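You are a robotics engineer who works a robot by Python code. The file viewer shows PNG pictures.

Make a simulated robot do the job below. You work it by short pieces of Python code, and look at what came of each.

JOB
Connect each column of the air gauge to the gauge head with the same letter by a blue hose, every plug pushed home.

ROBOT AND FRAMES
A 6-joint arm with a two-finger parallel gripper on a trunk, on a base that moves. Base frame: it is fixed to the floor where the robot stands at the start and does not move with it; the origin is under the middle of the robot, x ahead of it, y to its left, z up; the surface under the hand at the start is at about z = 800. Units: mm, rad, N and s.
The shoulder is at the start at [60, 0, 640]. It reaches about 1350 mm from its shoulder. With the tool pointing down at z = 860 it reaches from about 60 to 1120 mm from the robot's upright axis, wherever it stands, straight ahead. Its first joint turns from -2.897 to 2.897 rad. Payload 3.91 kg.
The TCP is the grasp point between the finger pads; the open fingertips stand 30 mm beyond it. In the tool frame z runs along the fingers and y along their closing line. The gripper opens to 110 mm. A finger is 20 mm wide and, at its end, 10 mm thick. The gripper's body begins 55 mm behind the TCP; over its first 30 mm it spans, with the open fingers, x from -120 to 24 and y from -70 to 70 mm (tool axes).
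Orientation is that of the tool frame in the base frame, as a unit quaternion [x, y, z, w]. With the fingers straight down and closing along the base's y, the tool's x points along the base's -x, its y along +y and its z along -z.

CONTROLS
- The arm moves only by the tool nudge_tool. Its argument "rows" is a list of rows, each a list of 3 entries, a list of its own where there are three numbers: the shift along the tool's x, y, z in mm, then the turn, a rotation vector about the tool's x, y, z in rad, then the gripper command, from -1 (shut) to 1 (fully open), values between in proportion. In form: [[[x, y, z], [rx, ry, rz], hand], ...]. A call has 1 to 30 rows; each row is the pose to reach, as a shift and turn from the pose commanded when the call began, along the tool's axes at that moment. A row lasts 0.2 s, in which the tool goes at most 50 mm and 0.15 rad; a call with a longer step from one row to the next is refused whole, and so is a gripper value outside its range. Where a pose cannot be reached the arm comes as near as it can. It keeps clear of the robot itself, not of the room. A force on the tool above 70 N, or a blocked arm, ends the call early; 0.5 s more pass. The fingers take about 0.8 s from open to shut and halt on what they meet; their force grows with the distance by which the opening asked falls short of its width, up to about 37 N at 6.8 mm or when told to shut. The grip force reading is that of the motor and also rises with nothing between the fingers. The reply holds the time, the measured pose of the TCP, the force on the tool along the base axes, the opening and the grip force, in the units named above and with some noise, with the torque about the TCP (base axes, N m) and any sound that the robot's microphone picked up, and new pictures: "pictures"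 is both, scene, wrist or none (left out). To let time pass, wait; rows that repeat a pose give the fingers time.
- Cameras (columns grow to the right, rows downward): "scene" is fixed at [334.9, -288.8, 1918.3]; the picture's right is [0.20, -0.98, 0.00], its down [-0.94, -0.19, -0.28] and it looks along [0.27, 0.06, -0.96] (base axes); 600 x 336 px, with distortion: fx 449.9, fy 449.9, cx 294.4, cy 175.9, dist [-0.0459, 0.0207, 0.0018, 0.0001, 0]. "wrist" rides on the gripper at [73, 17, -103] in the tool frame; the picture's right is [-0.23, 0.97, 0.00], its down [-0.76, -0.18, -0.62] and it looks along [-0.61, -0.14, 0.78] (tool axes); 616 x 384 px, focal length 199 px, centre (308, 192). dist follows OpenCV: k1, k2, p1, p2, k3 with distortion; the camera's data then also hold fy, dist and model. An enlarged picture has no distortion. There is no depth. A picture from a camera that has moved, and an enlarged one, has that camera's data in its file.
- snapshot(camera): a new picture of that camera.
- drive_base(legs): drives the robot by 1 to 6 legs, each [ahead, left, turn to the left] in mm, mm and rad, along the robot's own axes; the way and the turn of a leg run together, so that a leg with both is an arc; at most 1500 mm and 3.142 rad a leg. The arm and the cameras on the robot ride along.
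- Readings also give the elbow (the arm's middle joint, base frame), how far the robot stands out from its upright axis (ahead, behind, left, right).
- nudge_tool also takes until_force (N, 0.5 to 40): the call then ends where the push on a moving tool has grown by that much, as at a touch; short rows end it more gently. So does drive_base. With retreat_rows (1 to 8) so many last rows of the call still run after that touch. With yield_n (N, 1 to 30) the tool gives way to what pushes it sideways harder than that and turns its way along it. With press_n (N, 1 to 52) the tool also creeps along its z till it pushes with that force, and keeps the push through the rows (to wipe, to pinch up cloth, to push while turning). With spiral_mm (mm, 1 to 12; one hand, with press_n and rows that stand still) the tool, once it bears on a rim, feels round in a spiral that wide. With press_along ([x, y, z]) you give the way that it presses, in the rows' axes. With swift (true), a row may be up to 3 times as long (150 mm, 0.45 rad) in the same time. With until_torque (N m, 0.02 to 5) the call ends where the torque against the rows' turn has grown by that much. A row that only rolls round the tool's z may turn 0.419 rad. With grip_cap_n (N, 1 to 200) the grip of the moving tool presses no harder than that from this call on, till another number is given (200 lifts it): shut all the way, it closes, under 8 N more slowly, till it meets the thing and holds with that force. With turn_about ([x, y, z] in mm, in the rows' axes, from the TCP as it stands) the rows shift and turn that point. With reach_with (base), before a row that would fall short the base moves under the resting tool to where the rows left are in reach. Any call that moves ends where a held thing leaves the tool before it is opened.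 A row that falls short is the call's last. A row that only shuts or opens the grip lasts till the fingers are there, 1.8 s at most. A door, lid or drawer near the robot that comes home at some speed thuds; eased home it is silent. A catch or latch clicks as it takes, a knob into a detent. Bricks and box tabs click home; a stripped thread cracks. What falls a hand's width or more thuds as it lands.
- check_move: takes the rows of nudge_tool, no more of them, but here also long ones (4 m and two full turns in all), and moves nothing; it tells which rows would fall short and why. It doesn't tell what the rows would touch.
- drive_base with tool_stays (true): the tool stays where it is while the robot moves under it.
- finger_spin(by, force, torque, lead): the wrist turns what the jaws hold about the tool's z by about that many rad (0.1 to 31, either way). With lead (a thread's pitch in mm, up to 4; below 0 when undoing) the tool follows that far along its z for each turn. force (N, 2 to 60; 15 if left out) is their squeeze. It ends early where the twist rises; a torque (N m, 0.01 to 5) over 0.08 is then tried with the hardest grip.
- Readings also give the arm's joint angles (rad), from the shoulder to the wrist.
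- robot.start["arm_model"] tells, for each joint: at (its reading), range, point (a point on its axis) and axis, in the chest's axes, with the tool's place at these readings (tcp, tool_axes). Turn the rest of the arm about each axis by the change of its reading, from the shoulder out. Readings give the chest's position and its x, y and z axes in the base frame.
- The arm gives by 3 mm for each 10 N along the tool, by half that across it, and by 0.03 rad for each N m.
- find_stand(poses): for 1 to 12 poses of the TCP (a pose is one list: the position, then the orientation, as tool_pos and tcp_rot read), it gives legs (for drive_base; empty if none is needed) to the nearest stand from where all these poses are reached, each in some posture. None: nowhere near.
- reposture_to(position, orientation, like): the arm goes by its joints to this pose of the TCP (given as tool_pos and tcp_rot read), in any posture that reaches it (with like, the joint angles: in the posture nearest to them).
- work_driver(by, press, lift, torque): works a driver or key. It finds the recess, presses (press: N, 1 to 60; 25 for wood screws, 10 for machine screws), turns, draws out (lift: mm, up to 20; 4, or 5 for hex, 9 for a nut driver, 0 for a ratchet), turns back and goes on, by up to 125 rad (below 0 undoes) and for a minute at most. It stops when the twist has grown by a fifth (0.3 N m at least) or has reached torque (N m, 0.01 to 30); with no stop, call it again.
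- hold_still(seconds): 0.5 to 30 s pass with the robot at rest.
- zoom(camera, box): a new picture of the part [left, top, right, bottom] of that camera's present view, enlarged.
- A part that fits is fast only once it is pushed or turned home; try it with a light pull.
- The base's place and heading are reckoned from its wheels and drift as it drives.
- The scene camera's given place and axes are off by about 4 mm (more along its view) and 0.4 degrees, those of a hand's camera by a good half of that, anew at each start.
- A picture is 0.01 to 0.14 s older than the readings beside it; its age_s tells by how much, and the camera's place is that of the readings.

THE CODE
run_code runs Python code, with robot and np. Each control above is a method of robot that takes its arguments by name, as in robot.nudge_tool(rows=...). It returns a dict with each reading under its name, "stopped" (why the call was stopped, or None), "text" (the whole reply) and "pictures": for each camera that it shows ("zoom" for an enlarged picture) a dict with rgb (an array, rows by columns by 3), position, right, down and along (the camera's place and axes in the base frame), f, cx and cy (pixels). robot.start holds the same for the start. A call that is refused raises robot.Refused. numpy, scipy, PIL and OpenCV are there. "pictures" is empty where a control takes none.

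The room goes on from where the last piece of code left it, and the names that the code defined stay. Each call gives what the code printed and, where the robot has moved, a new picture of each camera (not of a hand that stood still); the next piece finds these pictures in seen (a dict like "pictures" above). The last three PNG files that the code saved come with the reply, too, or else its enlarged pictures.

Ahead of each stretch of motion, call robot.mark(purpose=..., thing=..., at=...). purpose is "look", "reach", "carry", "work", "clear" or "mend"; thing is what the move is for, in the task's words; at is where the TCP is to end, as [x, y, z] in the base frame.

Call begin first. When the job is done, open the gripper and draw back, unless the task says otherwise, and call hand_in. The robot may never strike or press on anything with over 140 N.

Request:
begin()

```text
The code runs in /workdir/runs/start0.
t: 0.0
tool_pos: [621.2, -52.9, 1176.0]
tcp_rot: [0.0, 1.0, 0.0, 0.0]
wrist_force: [-0.9, 0.8, 0.5]
wrist_torque: [0.01, -0.03, 0.01]
grip_width: 110.0
grasp_force: 0.2
joint angles: [0.096, -0.023, 0.0, 1.4, 0.0, 1.763, -0.096]
elbow: [93.4, -1.2, 1236.5]
robot x, y, heading: [-1.0, -0.5, 0.002]
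stands out: [745.0, 305.0, 305.0, 305.0]
chest position: [60.3, 0.0, 638.6]
chest axes: [[1.0, 0.0, -0.0028], [0.0, 1.0, 0.0002], [0.0028, -0.0002, 1.0]]
at 0 s; pictures: scene, wrist
```

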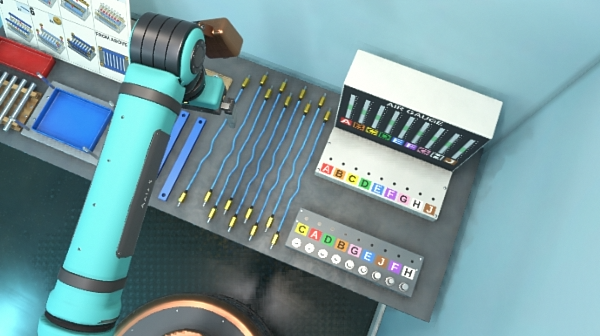

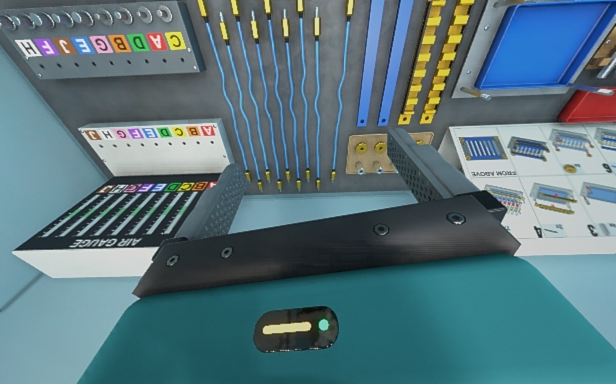

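```python
import json
print({k:v for k,v in robot.start.items() if k not in('pictures','text')})
for c,p in robot.start['pictures'].items():
    print(c,{k:v for k,v in p.items() if k!='rgb'})
from PIL import Image
def save(p,name): Image.fromarray(p['rgb']).save(name)
z1=robot.zoom(camera='scene',box=[300,100,480,230])['pictures']['zoom']; save(z1,'z1.png')
z2=robot.zoom(camera='scene',box=[275,195,435,305])['pictures']['zoom']; save(z2,'z2.png')
z3=robot.zoom(camera='scene',box=[165,60,345,260])['pictures']['zoom']; save(z3,'z3.png')
print({k:v for k,v in z1.items() if k!='rgb'}, z1['rgb'].shape)
```

```text
{'stopped': None, 't': 0.0, 'tool_pos': [621.2, -52.9, 1176.0], 'tcp_rot': [0.0, 1.0, 0.0, 0.0], 'wrist_force': [-0.9, 0.8, 0.5], 'wrist_torque': [0.01, -0.03, 0.01], 'grip_width': 110.0, 'grasp_force': 0.2, 'joint angles': [0.096, -0.023, 0.0, 1.4, 0.0, 1.763, -0.096], 'elbow': [93.4, -1.2, 1236.5], 'robot x, y, heading': [-1.0, -0.5, 0.002], 'stands out': [745.0, 305.0, 305.0, 305.0], 'chest position': [60.3, 0.0, 638.6], 'chest axes': [[1.0, 0.0, -0.0028], [0.0, 1.0, 0.0002], [0.0028, -0.0002, 1.0]], 'arm_model': {'at': [0.09547, -0.02304, 0.0, 1.39958, 0.0007, 1.76313, -0.09512], 'range': [[-2.86234, 2.86234], [-1.46608, 2.05949], [0.0, 0.0], [0.03491, 2.56563], [-2.86234, 2.86234], [-2.00713, 2.00713], [-3.00197, 3.00197]], 'point': [[-1.4, 0.1, -149.3], [-1.8, 0.1, 0.7], [-6.4, 0.5, 178.5], [28.9, -2.9, 594.5], [190.8, -18.4, 674.1], [554.1, -53.2, 747.0], [554.4, -53.1, 677.0]], 'axis': [[0.0028, -0.0002, -1.0], [0.0953, 0.9954, 0.0001], [0.0, 0.0, 0.0], [0.0953, 0.9954, 0.0001], [0.9762, -0.0935, 0.1959], [0.0952, 0.9955, 0.0008], [0.0048, 0.0004, -1.0]], 'slides': [False, False, False, False, False, False, False], 'tcp': [555.0, -53.1, 542.0], 'tool_axes':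 [[-1.0, 0.0002, -0.0048], [0.0002, 1.0, 0.0004], [0.0048, 0.0004, -1.0]]}}
scene {'position': array([ 334.9, -288.8, 1918.3]), 'right': array([ 0.1976, -0.9803,  0.    ]), 'down': array([-0.9413, -0.1897, -0.2792]), 'along': array([ 0.2737,  0.0552, -0.9602]), 'f': 449.9, 'cx': 294.4, 'cy': 175.9, 'fy': 449.9, 'dist': array([-0.0459,  0.0207,  0.0018,  0.0001,  0.    ]), 'model': 'radial', 'age_s': 0.089}
wrist {'position': array([ 549.6,  -36.9, 1281.8]), 'right': array([2.279e-01, 9.737e-01, 8.000e-04]), 'down': array([ 0.7612, -0.1787,  0.6234]), 'along': array([ 0.6072, -0.1414, -0.7819]), 'f': 198.6, 'cx': 308.0, 'cy': 192.0, 'age_s': 0.102}
{'position': array([ 334.9, -288.8, 1918.3]), 'right': array([ 0.1976, -0.9803,  0.    ]), 'down': array([-0.9413, -0.1897, -0.2792]), 'along': array([ 0.2737,  0.0552, -0.9602]), 'f': 1139.2, 'cx': 55.8, 'cy': 194.2, 'age_s': 0.089} (332, 600, 3)
at 0 s; pictures: z1.png, z2.png, z3.png
```

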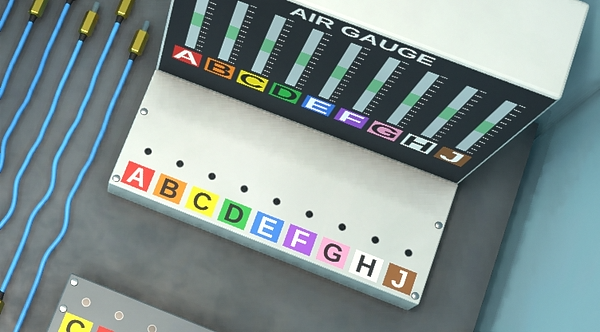

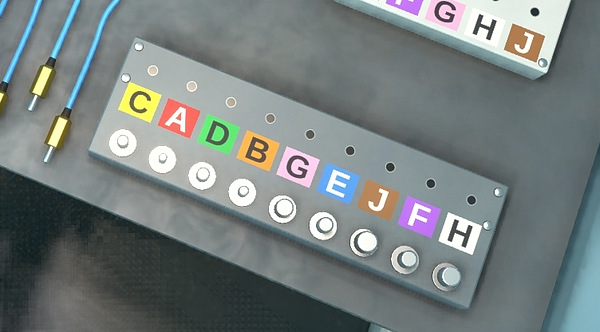

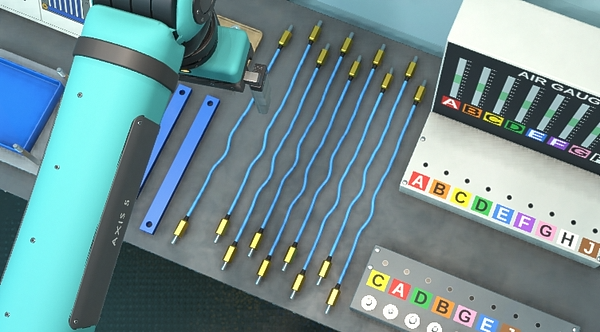

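```python
z4=robot.zoom(camera='scene',box=[170,175,300,260])['pictures']['zoom']; save(z4,'z4.png')
z5=robot.zoom(camera='scene',box=[225,62,345,135])['pictures']['zoom']; save(z5,'z5.png')
z6=robot.zoom(camera='wrist',box=[180,0,380,200])['pictures']['zoom']; save(z6,'z6.png')
```

```text
at 0 s; pictures: z4.png, z5.png, z6.png
```

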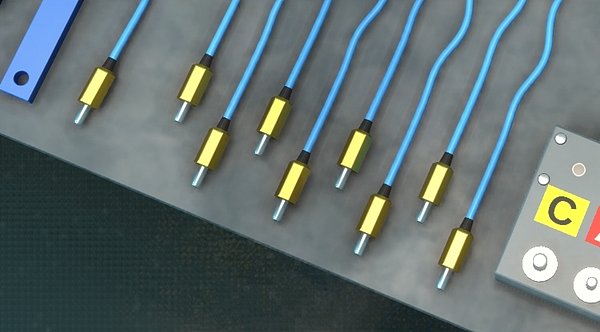

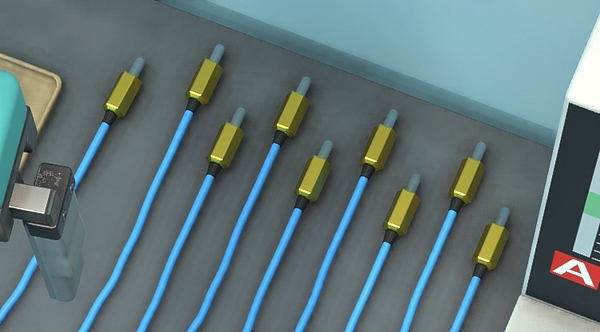

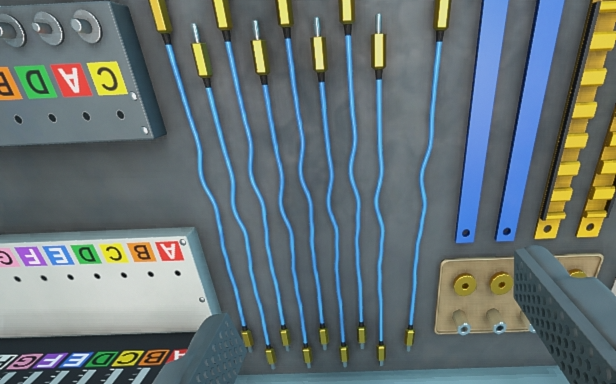

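```python
import cv2
from scipy.spatial.transform import Rotation as Rot
def ray(p,u,v):
    x=(u-p['cx'])/p['f']; y=(v-p['cy'])/p.get('fy',p['f'])
    if 'dist' in p:
        K=np.array([[p['f'],0,p['cx']],[0,p.get('fy',p['f']),p['cy']],[0,0,1]])
        x,y=cv2.undistortPoints(np.array([[[u,v]]],float),K,np.array(p['dist'],float))[0,0]
    d=np.array(p['along'])+x*np.array(p['right'])+y*np.array(p['down'])
    return np.array(p['position'],float),d/np.linalg.norm(d)
def onz(p,u,v,z):
    o,d=ray(p,u,v); return o+d*(z-o[2])/d[2]
def proj(p,P):
    d=np.array(P,float)-p['position']
    x=d@p['right']/(d@p['along']); y=d@p['down']/(d@p['along'])
    if 'dist' in p:
        k1,k2,p1,p2,k3=p['dist']; r2=x*x+y*y; s=1+k1*r2+k2*r2*r2+k3*r2**3
        x,y=x*s+2*p1*x*y+p2*(r2+2*x*x), y*s+p1*(r2+2*y*y)+2*p2*x*y
    return np.array([p['cx']+p['f']*x,p['cy']+p.get('fy',p['f'])*y])
def tri(obs):
    A=np.zeros((3,3));b=np.zeros(3);rs=[ray(*o) for o in obs]
    for o,d in rs:
        M=np.eye(3)-np.outer(d,d);A+=M;b+=M@o
    P=np.linalg.solve(A,b)
    return P,[round(float(np.linalg.norm(np.cross(P-o,d))),1) for o,d in rs]
np.set_printoptions(precision=1,suppress=True,linewidth=150)
def Z(cam,box,name=None):
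    p=robot.zoom(camera=cam,box=[float(b) for b in box])['pictures']['zoom']
    if name: save(p,name)
    return p
w1=Z('wrist',[10,0,210,100],'w1.png')
w2=Z('wrist',[70,105,240,190],'w2.png')
w3=Z('wrist',[190,0,370,70],'w3.png')
for p in (w1,w2,w3): print(p['rgb'].shape,p['f'],p['cx'],p['cy'],p['position'],p['along']*1000)
```

```text
(384, 616, 3) 611.8 917.8 591.4 [ 549.6  -36.9 1281.8] [ 607.2 -141.4 -781.9]
(384, 616, 3) 719.7 862.4 353.2 [ 549.6  -36.9 1281.8] [ 607.2 -141.4 -781.9]
(384, 616, 3) 679.7 403.8 657.1 [ 549.6  -36.9 1281.8] [ 607.2 -141.4 -781.9]
at 0 s; pictures: w1.png, w2.png, w3.png
```

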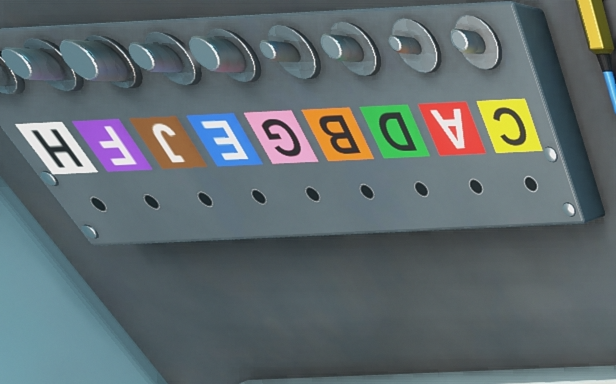

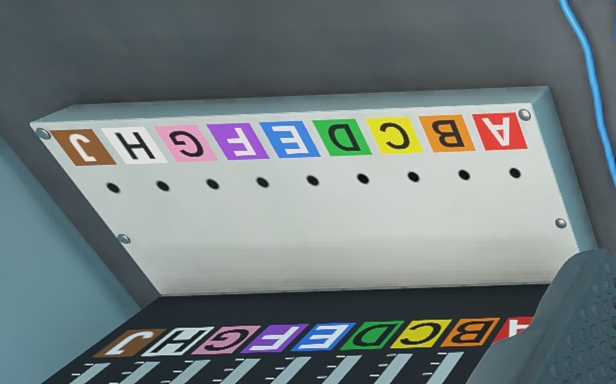

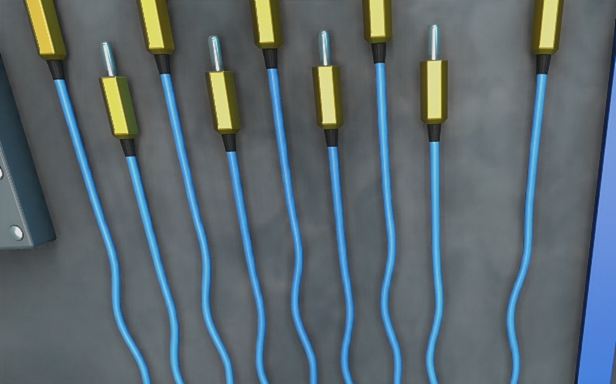

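```python
gs=[(148,151),(180,163.5),(212,176),(244.5,188.5),(277,201),(309.5,214),(342,227),(375,240),(408.5,253)]
gw=[(515,173),(464,175),(414,177),(363,179),(313,181),(263,182.5),(213,184.5),(163,186),(113,188)]
hs=[(153,70.5),(192,86),(231,102),(270.5,118),(310,134.5),(350,150.5),(390,167),(430.5,183.5),(471,200)]
hw=[(530.5,184.5),(475.5,187),(421,189.5),(367,192),(313,194.5),(259,197),(205.5,199.5),(151.5,202),(98,204)]
for a,b in zip(gs,gw): print('g',tri([(z1,*a),(w2,*b)]))
for a,b in zip(hs,hw): print('h',tri([(z2,*a),(w1,*b)]))
# plugs
near=[(97,88),(195,84),(212,148),(275,118),(293,182),(354,150),(374,215),(436,184),(456,249)]
far=[(123,94),(205,81),(226,145),(292,113),(313,178),(380,146),(403,211),(467,179),(491,245)]
for a,b in zip(near,far): print(onz(z4,*a,807),onz(z5,*b,807))
for a,b in [(1,(434,91)),(3,(327,95)),(5,(224,100)),(7,(120,106))]: print(tri([(z4,*near[a]),(w3,*b)]))
print('tip',onz(z4,442,289,807),onz(z4,449,267,807),onz(z4,464,231,807),onz(z4,469,219,807))
print('tower',onz(z1,159,70,830),onz(z1,457,183,830), 'corners',onz(z1,108,181,830),onz(z1,419,305,830))
print('head',onz(z2,137,39,830),onz(z2,509,187,830),onz(z2,89,152,830),onz(z2,470,306,830))
```

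```text
g (array([ 700.9, -308. ,  834.7]), [5.0, 5.0])
g (array([ 694.2, -341.5,  835.2]), [4.9, 4.9])
g (array([ 687.8, -374.8,  835. ]), [4.8, 4.8])
g (array([ 681.2, -408.3,  835.6]), [4.8, 4.8])
g (array([ 674.8, -441.7,  835.7]), [4.8, 4.8])
g (array([ 668. , -474.9,  835.7]), [4.7, 4.7])
g (array([ 661.2, -507.8,  836.3]), [4.5, 4.5])
g (array([ 654.5, -541. ,  836.5]), [4.5, 4.5])
g (array([ 647.9, -574.5,  836.8]), [4.5, 4.5])
h (array([ 537.8, -275. ,  839.9]), [4.7, 4.7])
h (array([ 531.5, -308.3,  839.8]), [4.8, 4.8])
h (array([ 525. , -341.5,  839.5]), [4.8, 4.8])
h (array([ 518.6, -374.8,  838.9]), [4.8, 4.8])
h (array([ 512. , -408.1,  838.5]), [4.6, 4.6])
h (array([ 505.6, -441.4,  838.6]), [4.7, 4.7])
h (array([ 499.1, -474.6,  838.4]), [4.6, 4.6])
h (array([ 492.5, -507.8,  838.6]), [4.5, 4.5])
h (array([ 486. , -540.8,  838.8]), [4.6, 4.6])
[539.4  41.9 807. ] [887.  -41.4 807. ]
[554.7 -20.1 807. ] [905.4 -88.3 807. ]
[515.7 -41.5 807. ] [ 866.1 -110.   807. ]
[542.9 -76.6 807. ] [ 894.8 -144.6  807. ]
[504.4 -97.9 807. ] [ 855.1 -165.7  807. ]
[ 532.5 -131.6  807. ] [ 883.8 -201.1  807. ]
[ 493.9 -153.7  807. ] [ 844.6 -222.7  807. ]
[ 521.3 -188.2  807. ] [ 872.7 -256.3  807. ]
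[ 483.  -209.5  807. ] [ 833.4 -278.1  807. ]
(array([546.9, -22.5, 830.6]), [4.5, 4.5])
(array([536.3, -76.6, 822.8]), [4.8, 4.8])
(array([ 526.2, -130.4,  818.6]), [5.1, 5.1])
(array([ 515.7, -186.2,  813.9]), [5.1, 5.1])
tip [ 456.5 -206.2  807. ] [ 471.  -207.6  807. ] [ 495.2 -212.1  807. ] [ 503.4 -213.7  807. ]
tower [ 796.3 -303.9  830. ] [ 735.6 -616.4  830. ] corners [ 668.9 -274.6  830. ] [ 605.1 -592.8  830. ]
head [ 567.3 -258.8  830. ] [ 507.8 -573.   830. ] [ 468.9 -238.9  830. ] [ 410.5 -554.   830. ]
at 0 s; pictures: none, as the robot has not moved
```

```python
za=Z('scene',[130,0,270,135],'za.png')
zb=Z('scene',[300,30,560,250],'zb.png')
zc=Z('wrist',[0,100,300,300],'zc.png')
```

```text
at 0 s; pictures: za.png, zb.png, zc.png
```

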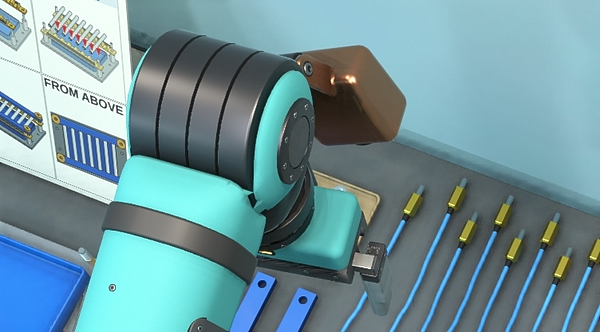

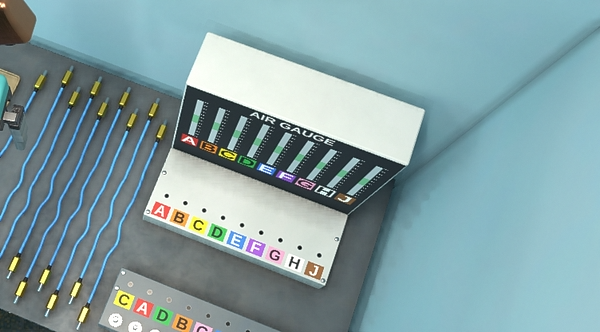

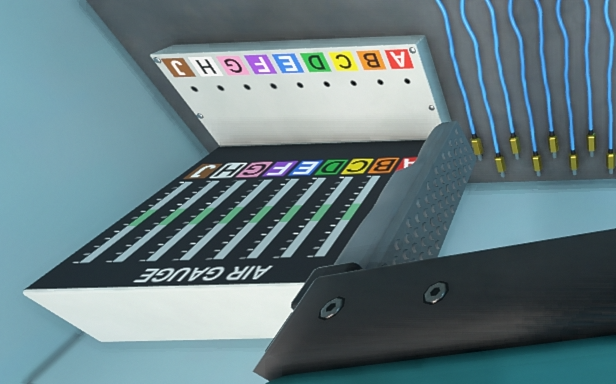

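```python
th=np.radians(-11.15); U=np.array([np.cos(th),np.sin(th),0]); V=np.array([-np.sin(th),np.cos(th),0]); W=np.array([0,0,1.])
B=np.stack([U,V,W],1)
def uv(P): return B.T@np.array(P,float)
def xy(p): return B@np.array(p,float)
st=robot.start
T0=np.array(st['tool_pos']); R0=Rot.from_quat(st['tcp_rot']).as_matrix()
def draw(p,segs,name,scale=2,pts=()):
    im=cv2.resize(p['rgb'],None,fx=scale,fy=scale,interpolation=cv2.INTER_CUBIC).copy()
    for a,b,c in segs:
        cv2.line(im,tuple(np.round((proj(p,a)+.5)*scale-.5).astype(int).tolist()),tuple(np.round((proj(p,b)+.5)*scale-.5).astype(int).tolist()),c,1,cv2.LINE_AA)
    for a,c in pts:
        cv2.drawMarker(im,tuple(np.round((proj(p,a)+.5)*scale-.5).astype(int).tolist()),c,cv2.MARKER_CROSS,9,1)
    Image.fromarray(im).save(name)
def box(T,R,lo,hi,c):
    import itertools
    cs=list(itertools.product(*zip(lo,hi))); s=[]
    for i,a in enumerate(cs):
        for b in cs[i+1:]:
            if sum(x!=y for x,y in zip(a,b))==1: s.append((T+R@np.array(a),T+R@np.array(b),c))
    return s
segs=box(T0,R0,(-120,-70,-85),(24,70,-55),(255,0,0))+box(T0,R0,(-10,-65,-20),(10,-55,30),(255,255,0))+box(T0,R0,(-10,55,-20),(10,65,30),(255,255,0))
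draw(za,segs,'o1.png')
w0=st['pictures']['wrist']
draw(w0,box(T0,R0,(-24,-70,-65),(24,70,-55),(255,0,0))+segs[12:],'o2.png')
s0=st['pictures']['scene']
print('tower top FR',tri([(zb,409,166),(zc,23,291)]), uv(tri([(zb,409,166),(zc,23,291)])[0]))
print('tower top BR',uv(tri([(zb,426,108),(zc,101,341)])[0]))
print('tower bottom R',uv(tri([(z1,457,183),(w2,160,295)])[0]))
print('tower top FL', uv(onz(zb,187,85,1050)))
for q in [(430,320),(480,160),(150,205),(300,78),(0,130)]: print(q,uv(onz(s0,*q,800)))
print(R0.T@(w0['position']-T0)); print((R0.T@np.stack([w0['right'],w0['down'],w0['along']],1)).T*1000)
```

```text
tower top FR (array([ 727.6, -617.9, 1072.4]), [3.1, 3.1]) [ 833.4 -465.5 1072.4]
tower top BR [ 922.5 -464.4 1074.6]
tower bottom R [ 832.4 -461.4  837.4]
tower top FL [ 847.  -142.6 1050. ]
(430, 320) [ 478.7 -529.4  800. ]
(480, 160) [ 913.  -528.7  800. ]
(150, 205) [472.2 217.  800. ]
(300, 78) [951.8   0.2 800. ]
(0, 130) [499.  694.9 800. ]
[  71.6   16.  -105.8]
[[-227.9  973.7   -0.8]
 [-761.2 -178.7 -623.4]
 [-607.2 -141.4  781.9]]
at 0 s; pictures: o1.png, o2.png
```

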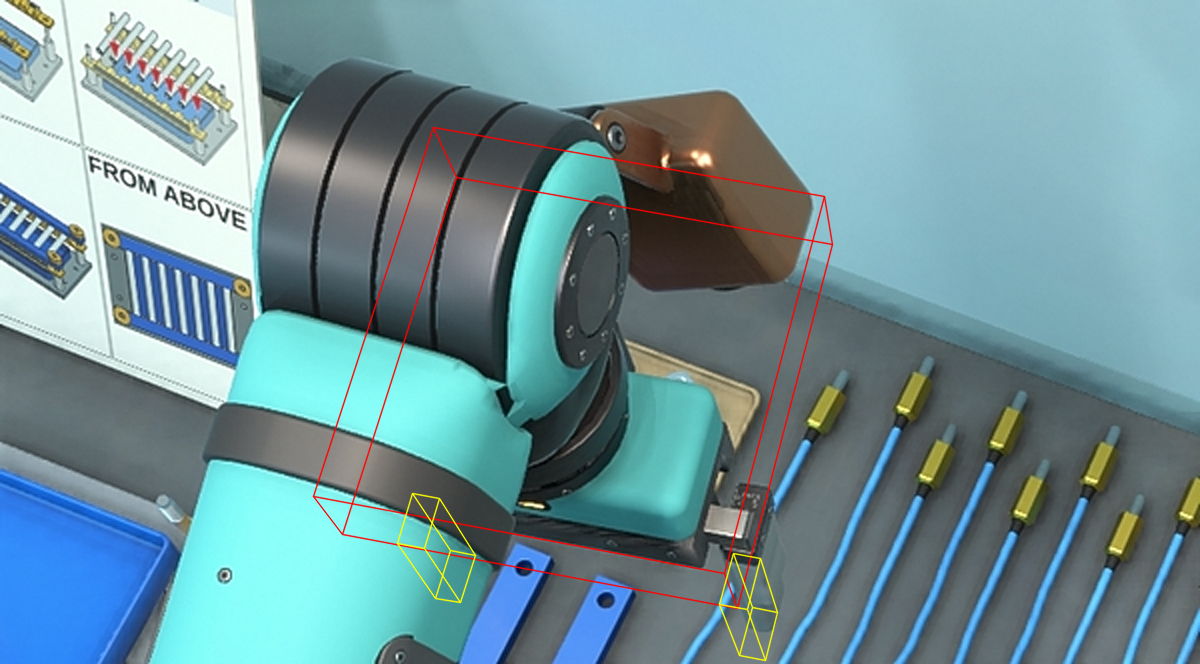

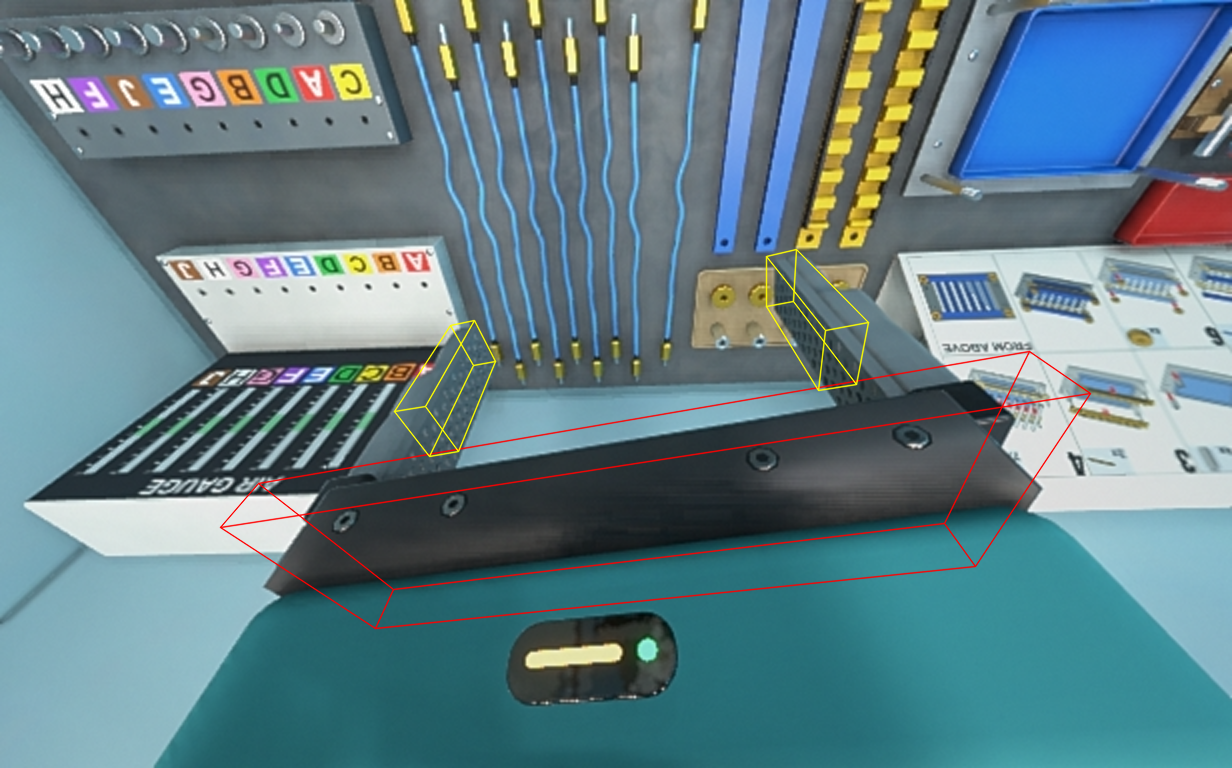

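```python
for i in range(4):
    r=robot.snapshot(camera='wrist'); p=r['pictures']['wrist']
    print({k:v for k,v in r.items() if k not in('pictures','text')}, p['position'],p['along']*1000)
print('head tops')
for a,b in [((122,142),(462,41)),((447,279),(14,64)),((364,243),(143,58)),((284,208),(270,52))]:
    P,e=tri([(z2,*a),(w1,*b)]); print(uv(P),e)
for q in [(366,334),(380,306)]: print('wall',uv(onz(s0,*q,0)))
zp=Z('wrist',[285,0,345,45],'zp.png')
zq=Z('scene',[255,218,300,255],'zq.png')
zr=Z('scene',[185,10,255,70],'zr.png')
print(zp['f'],zq['f'],zr['f'])
```

```text
{'stopped': None, 'taken': ''} [ 549.6  -36.9 1281.8] [ 607.2 -141.4 -781.9]
{'stopped': None, 'taken': ''} [ 549.6  -36.9 1281.8] [ 607.2 -141.4 -781.9]
{'stopped': None, 'taken': ''} [ 549.6  -36.9 1281.8] [ 607.2 -141.4 -781.9]
{'stopped': None, 'taken': ''} [ 549.6  -36.9 1281.8] [ 607.2 -141.4 -781.9]
head tops
[ 516.5 -165.2  857.7] [3.9, 3.9]
[ 516.8 -440.3  826.6] [6.1, 6.1]
[ 517.5 -371.1  821.2] [7.3, 7.3]
[ 518.3 -302.7  815.1] [8.6, 8.6]
wall [ 395.6 -527.7    0. ]
wall [ 520.4 -543.2    0. ]
1694.9 4030.3 2434.2
at 0 s; pictures: zp.png, zq.png, zr.png
```

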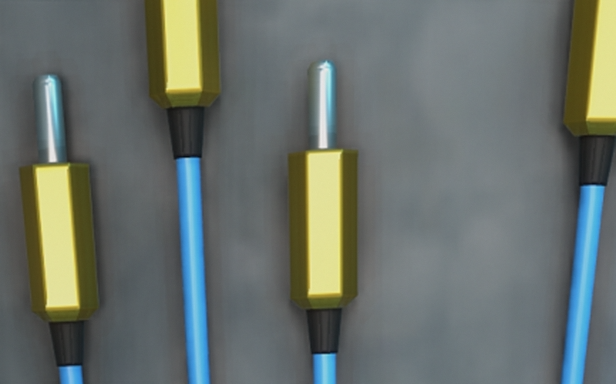

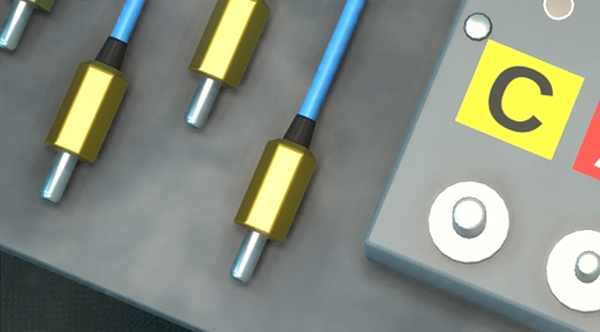

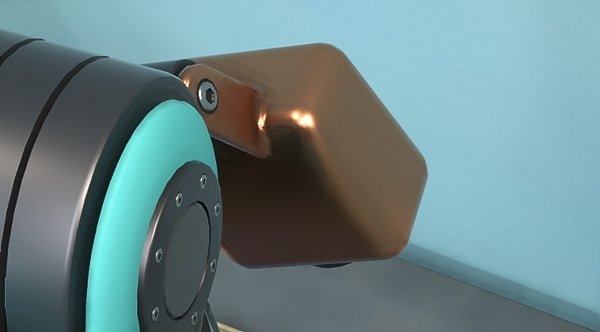

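```python
from scipy.interpolate import CubicSpline
from scipy.spatial.transform import RotationSpline, Slerp
def orient(Ldeg,t,under):
    # Ldeg: azimuth (task frame) from fingertips toward the hand; t: tilt from vertical
    L=np.cos(np.radians(Ldeg))*U+np.sin(np.radians(Ldeg))*V; t=np.radians(t)
    z=-(L*np.sin(t)+W*np.cos(t)); x=-L*np.cos(t)+W*np.sin(t)
    if under: x=-x
    return np.stack([x,np.cross(z,x),z],1)
S={'T':T0.copy(),'R':R0.copy(),'g':1.0,'last':st}
LOG=[]
def upd(r,show=True):
    S['T']=np.array(r['tool_pos'],float); S['R']=Rot.from_quat(r['tcp_rot']).as_matrix(); S['last']=r
    LOG.append({k:v for k,v in r.items() if k not in('pictures',)})
    if show: print('t',r['t'],'uv',uv(S['T']),'F',uv(r['wrist_force']),'w',r['grip_width'],'gf',r['grasp_force'],'J',r['joint angles'],'stop',r['stopped'])
    return r
def gcmd(w): return float(np.clip(w/55.-1,-1,1))
def mkrows(wps,step=35,rot=0.11,g=None,gspan=(0,1),ease=True,minrows=1,start=None):
    Ts,Rs=start if start else (S['T'],S['R'])
    Ps=[Ts]+[np.array(w[0],float) for w in wps]; Rr=Rot.from_matrix([Rs]+[w[1] for w in wps])
    d=[max(np.linalg.norm(Ps[i+1]-Ps[i])/step,(Rr[i].inv()*Rr[i+1]).magnitude()/rot,1e-3) for i in range(len(wps))]
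    s=np.r_[0,np.cumsum(d)]
    if len(wps)==1: fp=lambda q:Ps[0]+np.outer(q/s[-1],Ps[1]-Ps[0]); fr=Slerp(s,Rr)
    else:
        from scipy.interpolate import PchipInterpolator
        fp=PchipInterpolator(s,np.array(Ps)); fr=RotationSpline(s,Rr)
    n=max(minrows,int(np.ceil(s[-1]+(1.5 if ease and s[-1]>1.5 else 0))))
    while True:
        w=np.ones(n)
        if ease and n>=4: w[0]=w[-1]=0.4; w[1]=min(w[1],0.8); w[-2]=min(w[-2],0.8)
        q=np.clip(np.cumsum(w)/w.sum()*s[-1],0,s[-1]); P=fp(q); Q=fr(q)
        PP=np.vstack([Ts,P]); QQ=Rot.concatenate([Rot.from_matrix(Rs),Q])
        if np.linalg.norm(np.diff(PP,axis=0),axis=1).max()<48 and (QQ[:-1].inv()*QQ[1:]).magnitude().max()<0.145: break
        n+=1
    g0=S['g']; g1=g0 if g is None else g
    rows=[]
    for i in range(n):
        f=np.clip(((i+1)/n-gspan[0])/max(gspan[1]-gspan[0],1e-6),0,1)
        rows.append([(Rs.T@(P[i]-Ts)).round(2).tolist(),(Rot.from_matrix(Rs).inv()*Q[i]).as_rotvec().round(5).tolist(),round(float(g0+(g1-g0)*f),4)])
    return rows
def run(rows,show=True,**kw):
    r=robot.nudge_tool(rows=rows,**kw); S['g']=rows[-1][2]; return upd(r,show)
def go(wps,kw={},**k):
    rows=mkrows(wps,**k); assert len(rows)<=30,len(rows)
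    r=run(rows,**kw)
    e=S['T']-np.array(wps[-1][0]); er=(Rot.from_matrix(S['R'])*Rot.from_matrix(wps[-1][1]).inv()).as_rotvec()
    print('  rows',len(rows),'err',uv(e),'mrad',uv(er)*1000); return r
def chk(wps,**k):
    print(robot.check_move(rows=mkrows(wps,**k))['text'])
Rg=orient(0,35,False)
G9=xy([531,-112,832])
P1=xy([570,-70,1000])
chk([(P1,Rg),(G9,Rg)])
robot.mark(purpose='reach',thing='near plug of the first blue hose',at=G9.tolist())
r=go([(P1,Rg)],g=gcmd(26),kw=dict(pictures='both'))
print(r['text'])
V1=r['pictures']; pose1=(S['T'].copy(),S['R'].copy())
```

```text
every row is in reach
t 3.0 uv [ 571.   -70.9 1001.5] F [ 0.7 -1.  -0.3] w 26.2 gf 0.2 J [0.328, 0.066, 0.0, 1.693, -0.079, 1.991, -0.141] stop None
  rows 9 err [ 1.  -0.9  1.5] mrad [ 4.8  3.9 -2.3]
t: 3.0
tool_pos: [546.5, -180.0, 1001.5]
tcp_rot: [0.093, 0.949, 0.032, -0.301]
wrist_force: [0.5, -1.1, -0.3]
wrist_torque: [0.03, -0.02, 0.02]
grip_width: 26.2
grasp_force: 0.2
joint angles: [0.328, 0.066, 0.0, 1.693, -0.079, 1.991, -0.141]
elbow: [138.8, -27.5, 1228.4]
joints allow a turn about the tool's z of: [2.443, -2.269]
robot x, y, heading: [-1.0, -0.5, 0.002]
stands out: [725.0, 305.0, 305.0, 305.0]
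chest position: [60.5, -0.4, 638.6]
chest axes: [[1.0, 0.0, -0.0032], [0.0, 1.0, 0.0008], [0.0032, -0.0008, 1.0]]
at 3 s; pictures: scene, wrist
```

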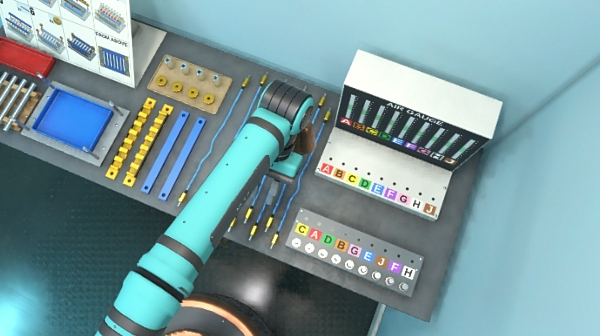

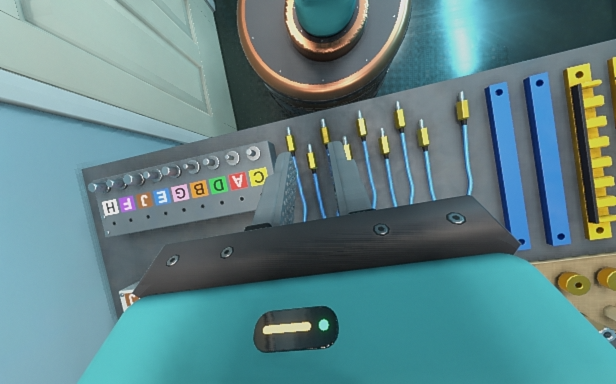

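```python
a1=Z('wrist',[85,140,285,245],'a1.png')
a2=Z('wrist',[265,85,485,220],'a2.png')
a3=Z('scene',[245,70,345,210],'a3.png')
Xc=R0.T@(w0['position']-T0); Rc=R0.T@np.stack([w0['right'],w0['down'],w0['along']],1)
print(pose1[1].T@(a1['position']-pose1[0])); print((pose1[1].T@np.stack([a1['right'],a1['down'],a1['along']],1)).T*1000)
print(repr(a1['right']),a1['right'].tolist())
```

```text
[  72.8   16.2 -104.1]
[[-225.6  974.2    0.5]
 [-762.8 -176.3 -622.1]
 [-606.  -140.7  783. ]]
array([ 0.4,  0.9, -0.1]) [0.3712, 0.92, -0.1259]
at 3 s; pictures: a1.png, a2.png, a3.png
```

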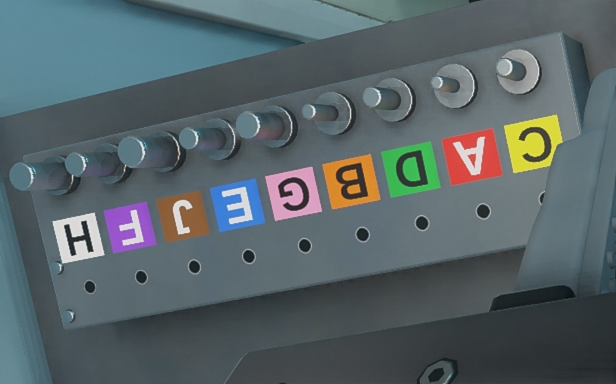

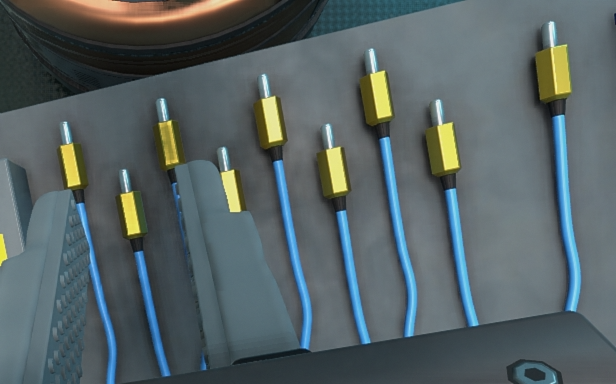

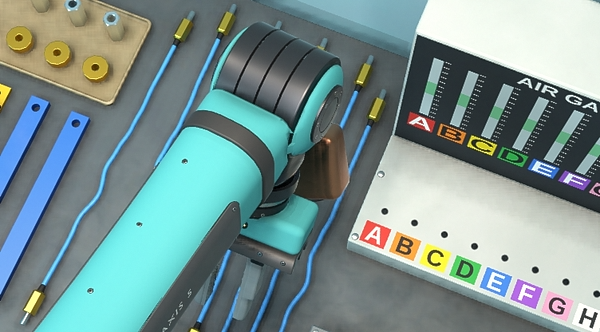

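```python
from scipy import ndimage as ndi
def hole(p,u,v,rad,dbg=False):
    g=cv2.cvtColor(p['rgb'],cv2.COLOR_RGB2GRAY).astype(float); g=ndi.gaussian_filter(g,max(0.5,rad/12))
    R=int(rad*2.6)+2; x0,y0=int(u)-R,int(v)-R
    if x0<0 or y0<0 or x0+2*R>=g.shape[1] or y0+2*R>=g.shape[0]: return None
    s=g[y0:y0+2*R+1,x0:x0+2*R+1]
    yy,xx=np.mgrid[:2*R+1,:2*R+1]; rr=np.hypot(xx-R,yy-R)
    lo=np.percentile(s[rr<rad*1.3],8); hi=np.median(s[(rr>rad*1.7)&(rr<rad*2.6)])
    if hi-lo<12: return None
    lab,n=ndi.label(s<(lo+hi)/2)
    if n==0: return None
    cs=[(np.hypot(*(np.array(ndi.center_of_mass(lab==i))-R)),i) for i in range(1,n+1) if (lab==i).sum()>rad*rad*0.4]
    if not cs: return None
    m=ndi.binary_fill_holes(lab==min(cs)[1])
    if m[0].any() or m[-1].any() or m[:,0].any() or m[:,-1].any(): return None
    md=ndi.binary_dilation(m,iterations=2)
    wgt=np.clip(((lo+hi)/2-s)/(hi-lo)*2+0.5,0,1)*md; wgt[ndi.binary_erosion(m)]=1
    cx=(wgt*xx).sum()/wgt.sum(); cy=(wgt*yy).sum()/wgt.sum()
    ev=np.linalg.eigvalsh(np.cov(np.stack([xx.ravel(),yy.ravel()]),aweights=wgt.ravel()+1e-12))
    return x0+cx+.5,y0+cy+.5,2*np.sqrt(ev[1]),2*np.sqrt(ev[0])
def camonly(p): return {k:v for k,v in p.items() if k!='rgb'}
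OBS=[]  # (view id, cam, name, u, v)
for i,q in enumerate(hw):
    h=hole(w1,*q,7); print(np.round(h,2)); OBS.append((0,camonly(w1),('h',i),h[0],h[1]))
for i,q in enumerate(gw):
    h=hole(w2,*q,6); print(np.round(h,2)); OBS.append((0,camonly(w2),('g',i),h[0],h[1]))
ha=[None,(483.5,211),(422,223),(362.5,234.5),(305,245.5),(249,256.5),(194.5,267),(141.5,277),(90,287)]
for i,q in enumerate(ha):
    if q is None: continue
    h=hole(a1,*q,6.5); OBS.append((1,camonly(a1),('h',i),h[0],h[1]))
    o=[x for x in OBS if x[0]==0 and x[2]==('h',i)][0]
    P,e=tri([(a1,h[0],h[1]),(o[1],o[3],o[4])]); print(i,np.round(h,2),uv(P),e)
for a,b in [((504,68),(462,41)),((440,84),(399,44)),((372,97),(333,47)),((248,124),(204,54)),((133,152),(80,60)),((22,177),None)]:
    if b: P,e=tri([(a1,*a),(w1,*b)]); print('headtop',uv(P),e)
for a,b in [((443,150),(434,91)),((335,174),(327,95)),((132,214),(120,106))]:
    P,e=tri([(a2,*a),(w3,*b)]); print('plug',uv(P),e)
```

```text
[530.9 184.1   7.1   4.5]
[476.1 186.6   7.3   4.4]
[421.4 189.2   7.4   4.3]
[367.  191.8   7.5   4.1]
[312.8 194.3   7.7   4. ]
[258.9 196.9   7.8   3.9]
[205.2 199.3   8.    3.8]
[151.7 201.9   8.2   3.7]
[ 98.5 204.3   8.4   3.6]
[515.1 173.1   6.1   4.3]
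[464.2 175.    6.2   4.2]
[413.6 176.9   6.4   4.2]
[363.1 178.8   6.5   4. ]
[312.8 180.6   6.7   4. ]
[262.6 182.5   6.9   4. ]
[212.7 184.2   7.    3.8]
[162.9 186.1   7.2   3.7]
[113.3 187.9   7.4   3.6]
1 [483.3 211.4   6.5   5.9] [ 576.1 -197.1  841.1] [0.0, 0.0]
2 [422.1 223.2   6.2   5.7] [ 576.1 -228.9  843.6] [0.1, 0.1]
3 [362.6 234.6   6.1   5.5] [ 576.2 -261.   845. ] [0.2, 0.2]
4 [304.9 245.7   6.    5.2] [ 576.6 -300.1  837.8] [0.4, 0.4]
5 [248.9 256.5   5.9   5.1] [ 577.  -340.3  830.9] [0.4, 0.4]
6 [194.5 266.9   5.9   4.8] [ 577.2 -377.6  828. ] [0.3, 0.3]
7 [141.4 277.1   5.8   4.8] [ 577.4 -412.8  827.6] [0.3, 0.3]
8 [ 90.  287.    5.7   4.7] [ 577.5 -447.5  827.5] [0.3, 0.3]
headtop [ 512.2 -166.9  852.7] [0.4, 0.4]
headtop [ 512.4 -200.5  851.8] [0.1, 0.1]
headtop [ 512.6 -232.9  856.2] [0.1, 0.1]
headtop [ 513.2 -297.7  860. ] [0.6, 0.6]
headtop [ 512.2 -375.8  848.9] [0.4, 0.4]
plug [536.6  87.  806.9] [0.2, 0.2]
plug [537.1  29.8 809.2] [0.6, 0.6]
plug [536.8 -83.2 807.6] [0.3, 0.3]
at 3 s; pictures: none, as the robot has not moved
```

```python
pc=onz(a2,71,166,807); print(uv(pc), uv(onz(a2,66,122,807)), uv(onz(a2,81,202,807)))
# grasp geometry: hex face at a=AF beyond TCP along the pin, axis NP below the TCP
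def geomB(t,clear=4.,low=1.5):
    t=np.radians(t); a_face=10*np.cos(t)+30*np.sin(t)+clear; n=-(10*np.sin(t)+30*np.cos(t)+low-6.5)
    return a_face,n
print(geomB(35))
c=uv(pc); G9=xy([c[0]-13+geomB(35)[0],c[1],807-geomB(35)[1]])
P2=G9+xy([6,3,50])
r=go([(P2,Rg)],kw=dict(pictures='wrist'))
p=r['pictures']['wrist']
print(S['R'].T@(p['position']-S['T']))
b1=Z('wrist',[255,95,365,165],'b1.png')
b2=Z('wrist',[20,100,290,270],'b2.png')
b3=Z('scene',[270,110,370,200],'b3.png')
pose2=(S['T'].copy(),S['R'].copy())
```

```text
[ 502.3 -113.1  807. ] [ 477.  -111.1  807. ] [ 523.8 -111.3  807. ]
(np.float64(29.398813533421297), np.float64(-25.310325692180214))
t 4.6 uv [ 521.6 -110.3  882.7] F [-0.9 -0.3 -0.5] w 26.2 gf 0.1 J [0.401, 0.044, 0.0, 1.941, -0.122, 1.758, -0.19] stop None
  rows 6 err [-3.1 -0.2  0.4] mrad [-1.4  1.4 -2.4]
[  72.2   16.1 -105.6]
at 5 s; pictures: scene, wrist, b1.png, b2.png, b3.png
```

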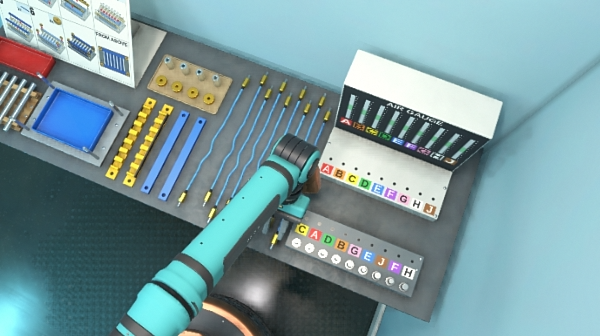

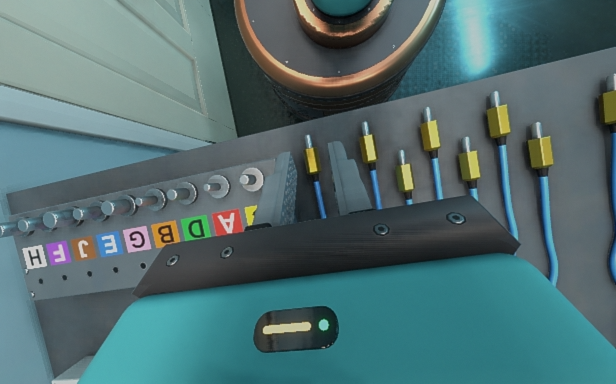

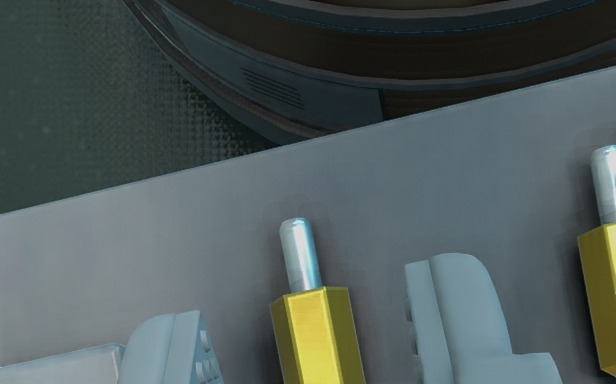

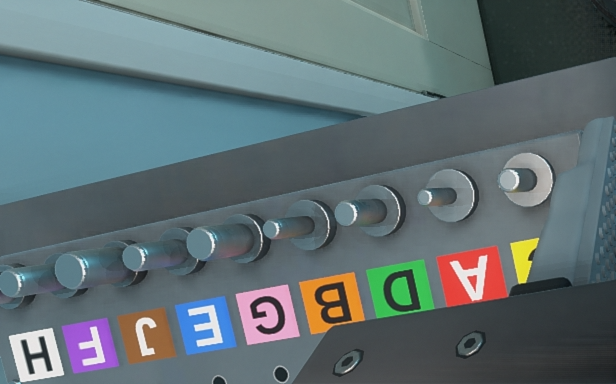

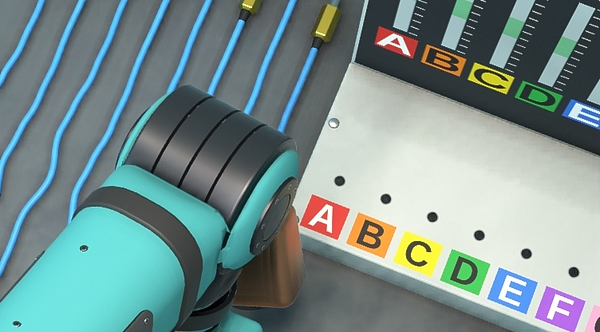

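```python
b1=Z('wrist',[262,128,365,192],'b1.png')
b4=Z('wrist',[25,235,128,299],'b4.png')
b5=Z('wrist',[355,95,520,198],'b5.png')
print(b1['f'],b1['cx'],b1['cy'])
```

```text
1187.9 275.1 383.4
at 5 s; pictures: b1.png, b4.png, b5.png
```

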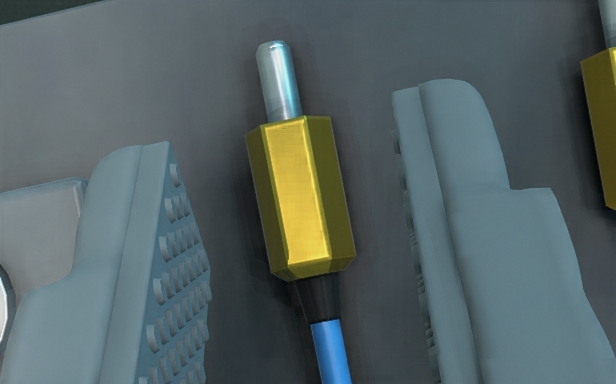

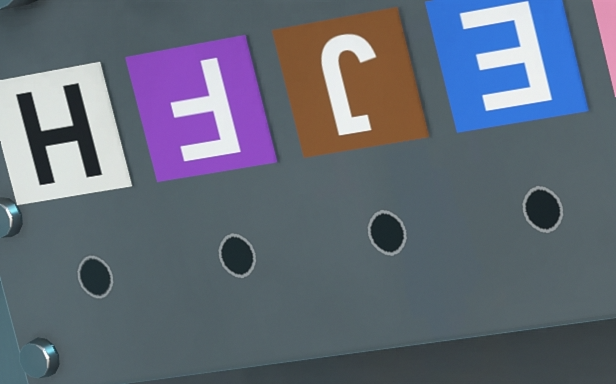

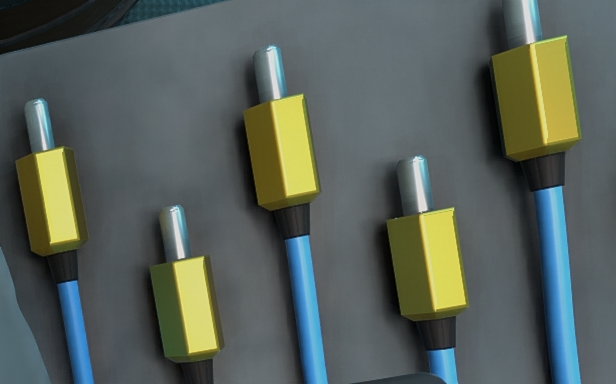

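```python
for n,q,z in [('tfl',(263,126),813.5),('tfr',(303,118),813.5),('trl',(289,267),813.5),('trr',(333,260),813.5),('sfl',(246,137),807),('sfr',(330,118),807),('srl',(271,272),807),('srr',(356,256),807),('tip',(271,41),807),('bootend',(325,321),807),('pinL',(261,85),807),('pinR',(295,80),807)]:
    print(n,uv(onz(b1,*q,z)))
for i,q in [(8,(95,276)),(7,(237,255)),(6,(387,232)),(5,(543,209))]:
    h=hole(b4,*q,17); OBS.append((2,camonly(b4),('h',i),h[0],h[1])); print(np.round(h,2))
# free features: plug pin tips seen in several views
for nm,obs in {'t9':[(1,a2,66,122),(2,b1,271,41.5)],
  't7':[(1,a2,163,98.5),(2,b5,36,99)],'t6':[(0,w3,214,36),(1,a2,223,147),(2,b5,172,205)],
  't5':[(1,a2,263,74),(2,b5,268,45)],'t4':[(0,w3,324,31),(1,a2,327,124),(2,b5,413,156)],'t8':[(0,w3,107,41.5),(1,a2,124,169)],'t2':[(0,w3,434.5,24),(1,a2,437,99.5)]}.items():
    P,e=tri([o[1:] for o in obs]); print(nm,uv(P),e)
from scipy.optimize import least_squares
def fixcam(p,d,dv=None):
    # d: camera-frame correction [tx,ty,tz,rx,ry,rz]
    M=np.stack([p['right'],p['down'],p['along']],1); u_,s_,v_=np.linalg.svd(M); M=u_@v_
    pos=p['position']+M@d[:3]; M=M@Rot.from_rotvec(d[3:6]).as_matrix()
    if dv is not None: pos=pos+dv[:3]; M=Rot.from_rotvec(dv[3:6]).as_matrix()@M
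    q=dict(p); q.update(position=pos,right=M[:,0],down=M[:,1],along=M[:,2]); return q
def sockxyz(x,name):
    k,i=name; o=x[0:3] if k=='h' else x[3:6]; a=x[6] if k=='h' else x[8]
    return xy(o+(i-4)*x[7]*np.array([np.sin(a),-np.cos(a),0]))
CAL={'x':np.array([577,-302,835,743,-303,835,0,34.,0]),'d':np.zeros(6)}
def BA(sp=0.25,sr=0.0005,show=True):
    vids=sorted({o[0] for o in OBS}); nv=len(vids)
    def res(z):
        x=z[:9]; d=z[9:15]; dv=z[15:].reshape(nv,6); r=[]
        for vid,p,name,u,v in OBS:
            q=fixcam(p,d,dv[vids.index(vid)]); r+=list((proj(q,sockxyz(x,name))-[u,v])/0.4)
        return np.r_[r,d[:3]/2.0,d[3:]/0.004,(dv[:,:3]/sp).ravel(),(dv[:,3:]/sr).ravel(),(x[7]-34)/0.1]
    z0=np.r_[CAL['x'],CAL['d'],np.zeros(6*nv)]
    s=least_squares(res,z0,x_scale=np.r_[np.ones(6),1e-3,0.1,1e-3,[1,1,1,1e-3,1e-3,1e-3]*(nv+1)],loss='soft_l1',f_scale=3)
    CAL['x']=s.x[:9]; CAL['d']=s.x[9:15]; CAL['dv']=dict(zip(vids,s.x[15:].reshape(nv,6)))
    sd=np.sqrt(np.diag(np.linalg.inv(s.jac.T@s.jac)))
    if show:
        with np.printoptions(precision=2):
            k=np.array([1]*6+[1000,1,1000]+[1,1,1,1000,1000,1000])
            print('x,d',s.x[:15]*k); print('sd ',sd[:15]*k); print('rms px',0.4*np.sqrt(np.mean(s.fun[:2*len(OBS)]**2)))
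            for v in vids[-8:]: print(v,CAL['dv'][v]*[1,1,1,1000,1000,1000])
BA()
```

```text
tfl [ 490.1 -116.8  813.5]
tfr [ 490.2 -110.   813.5]
trl [ 513.7 -116.9  813.5]
trr [ 514.  -109.5  813.5]
sfl [ 490.2 -120.8  807. ]
sfr [ 490.  -106.1  807. ]
srl [ 513.7 -120.9  807. ]
srr [ 513.8 -106.   807. ]
tip [ 475.3 -113.5  807. ]
bootend [ 523.7 -113.2  807. ]
pinL [ 482.1 -116.6  807. ]
pinR [ 482.5 -110.7  807. ]
[ 95.3 277.1  17.7  13.3]
[237.3 255.7  18.1  13.9]
[387.2 232.9  18.5  14.6]
[542.9 209.4  19.   15.4]
t9 [ 468.2 -116.4  776.7] [0.1, 0.1]
t7 [472.3 -53.8 794. ] [0.4, 0.4]
t6 [509.8 -26.5 805.3] [1.0, 0.5, 1.0]
t5 [474.1   2.9 802.9] [0.5, 0.5]
t4 [509.8  30.7 805.9] [1.2, 0.4, 1.1]
t8 [510.6 -83.  805.6] [0.5, 0.5]
t2 [510.2  87.4 808.6] [0.3, 0.3]
x,d [ 573.41 -302.86  835.61  738.24 -302.63  835.3     2.46   33.99    2.11   -0.35   -1.41    0.16    4.01   -2.27    0.7 ]
sd  [1.75 2.03 1.43 2.01 2.15 1.76 1.94 0.08 2.3  1.95 1.55 1.21 2.46 1.28 1.8 ]
rms px 0.13419990049582495
0 [ 0.01 -0.07 -0.01 -0.02 -0.04  0.46]
1 [-0.13 -0.19  0.24 -0.56  0.21 -0.19]
2 [ 0.12  0.26 -0.23  0.3  -0.06 -0.21]
at 5 s; pictures: none, as the robot has not moved
```

```python
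# tool pose from the camera's reported pose (finer than the quaternion)
TC=[(w0,T0,R0),(a1,*pose1),(b1,*pose2)]
def camM(p):
    M=np.stack([p['right'],p['down'],p['along']],1); u_,s_,v_=np.linalg.svd(M); return u_@v_
def updTC():
    global Xc,Rc
    Rc=Rot.from_matrix([R.T@camM(p) for p,T,R in TC]).mean().as_matrix()
    Xc=np.mean([(camM(p)@Rc.T).T@(p['position']-T) for p,T,R in TC],0)
updTC(); print(Xc)
def toolpose(p):
    R=camM(p)@Rc.T; return p['position']-R@Xc,R
def C(p): return fixcam(p,CAL['d'])
T,R=toolpose(b1)
print(uv(T))
segs=box(T,R,(-10,13.1,-10),(10,23.1,30),(255,255,0))+box(T,R,(-10,-23.1,-10),(10,-13.1,30),(255,255,0))
draw(C(b1),segs,'o1.png')
T,R=toolpose(z6)
segs=box(T,R,(-10,55,-10),(10,65,30),(255,255,0))+box(T,R,(-10,-65,-10),(10,-55,30),(255,255,0))
draw(C(z6),segs,'o2.png')
draw(C(zc),segs,'o3.png')
```

```text
[  72.2   16.1 -105.2]
[ 521.8 -110.5  883.1]
at 5 s; pictures: o1.png, o2.png, o3.png
```

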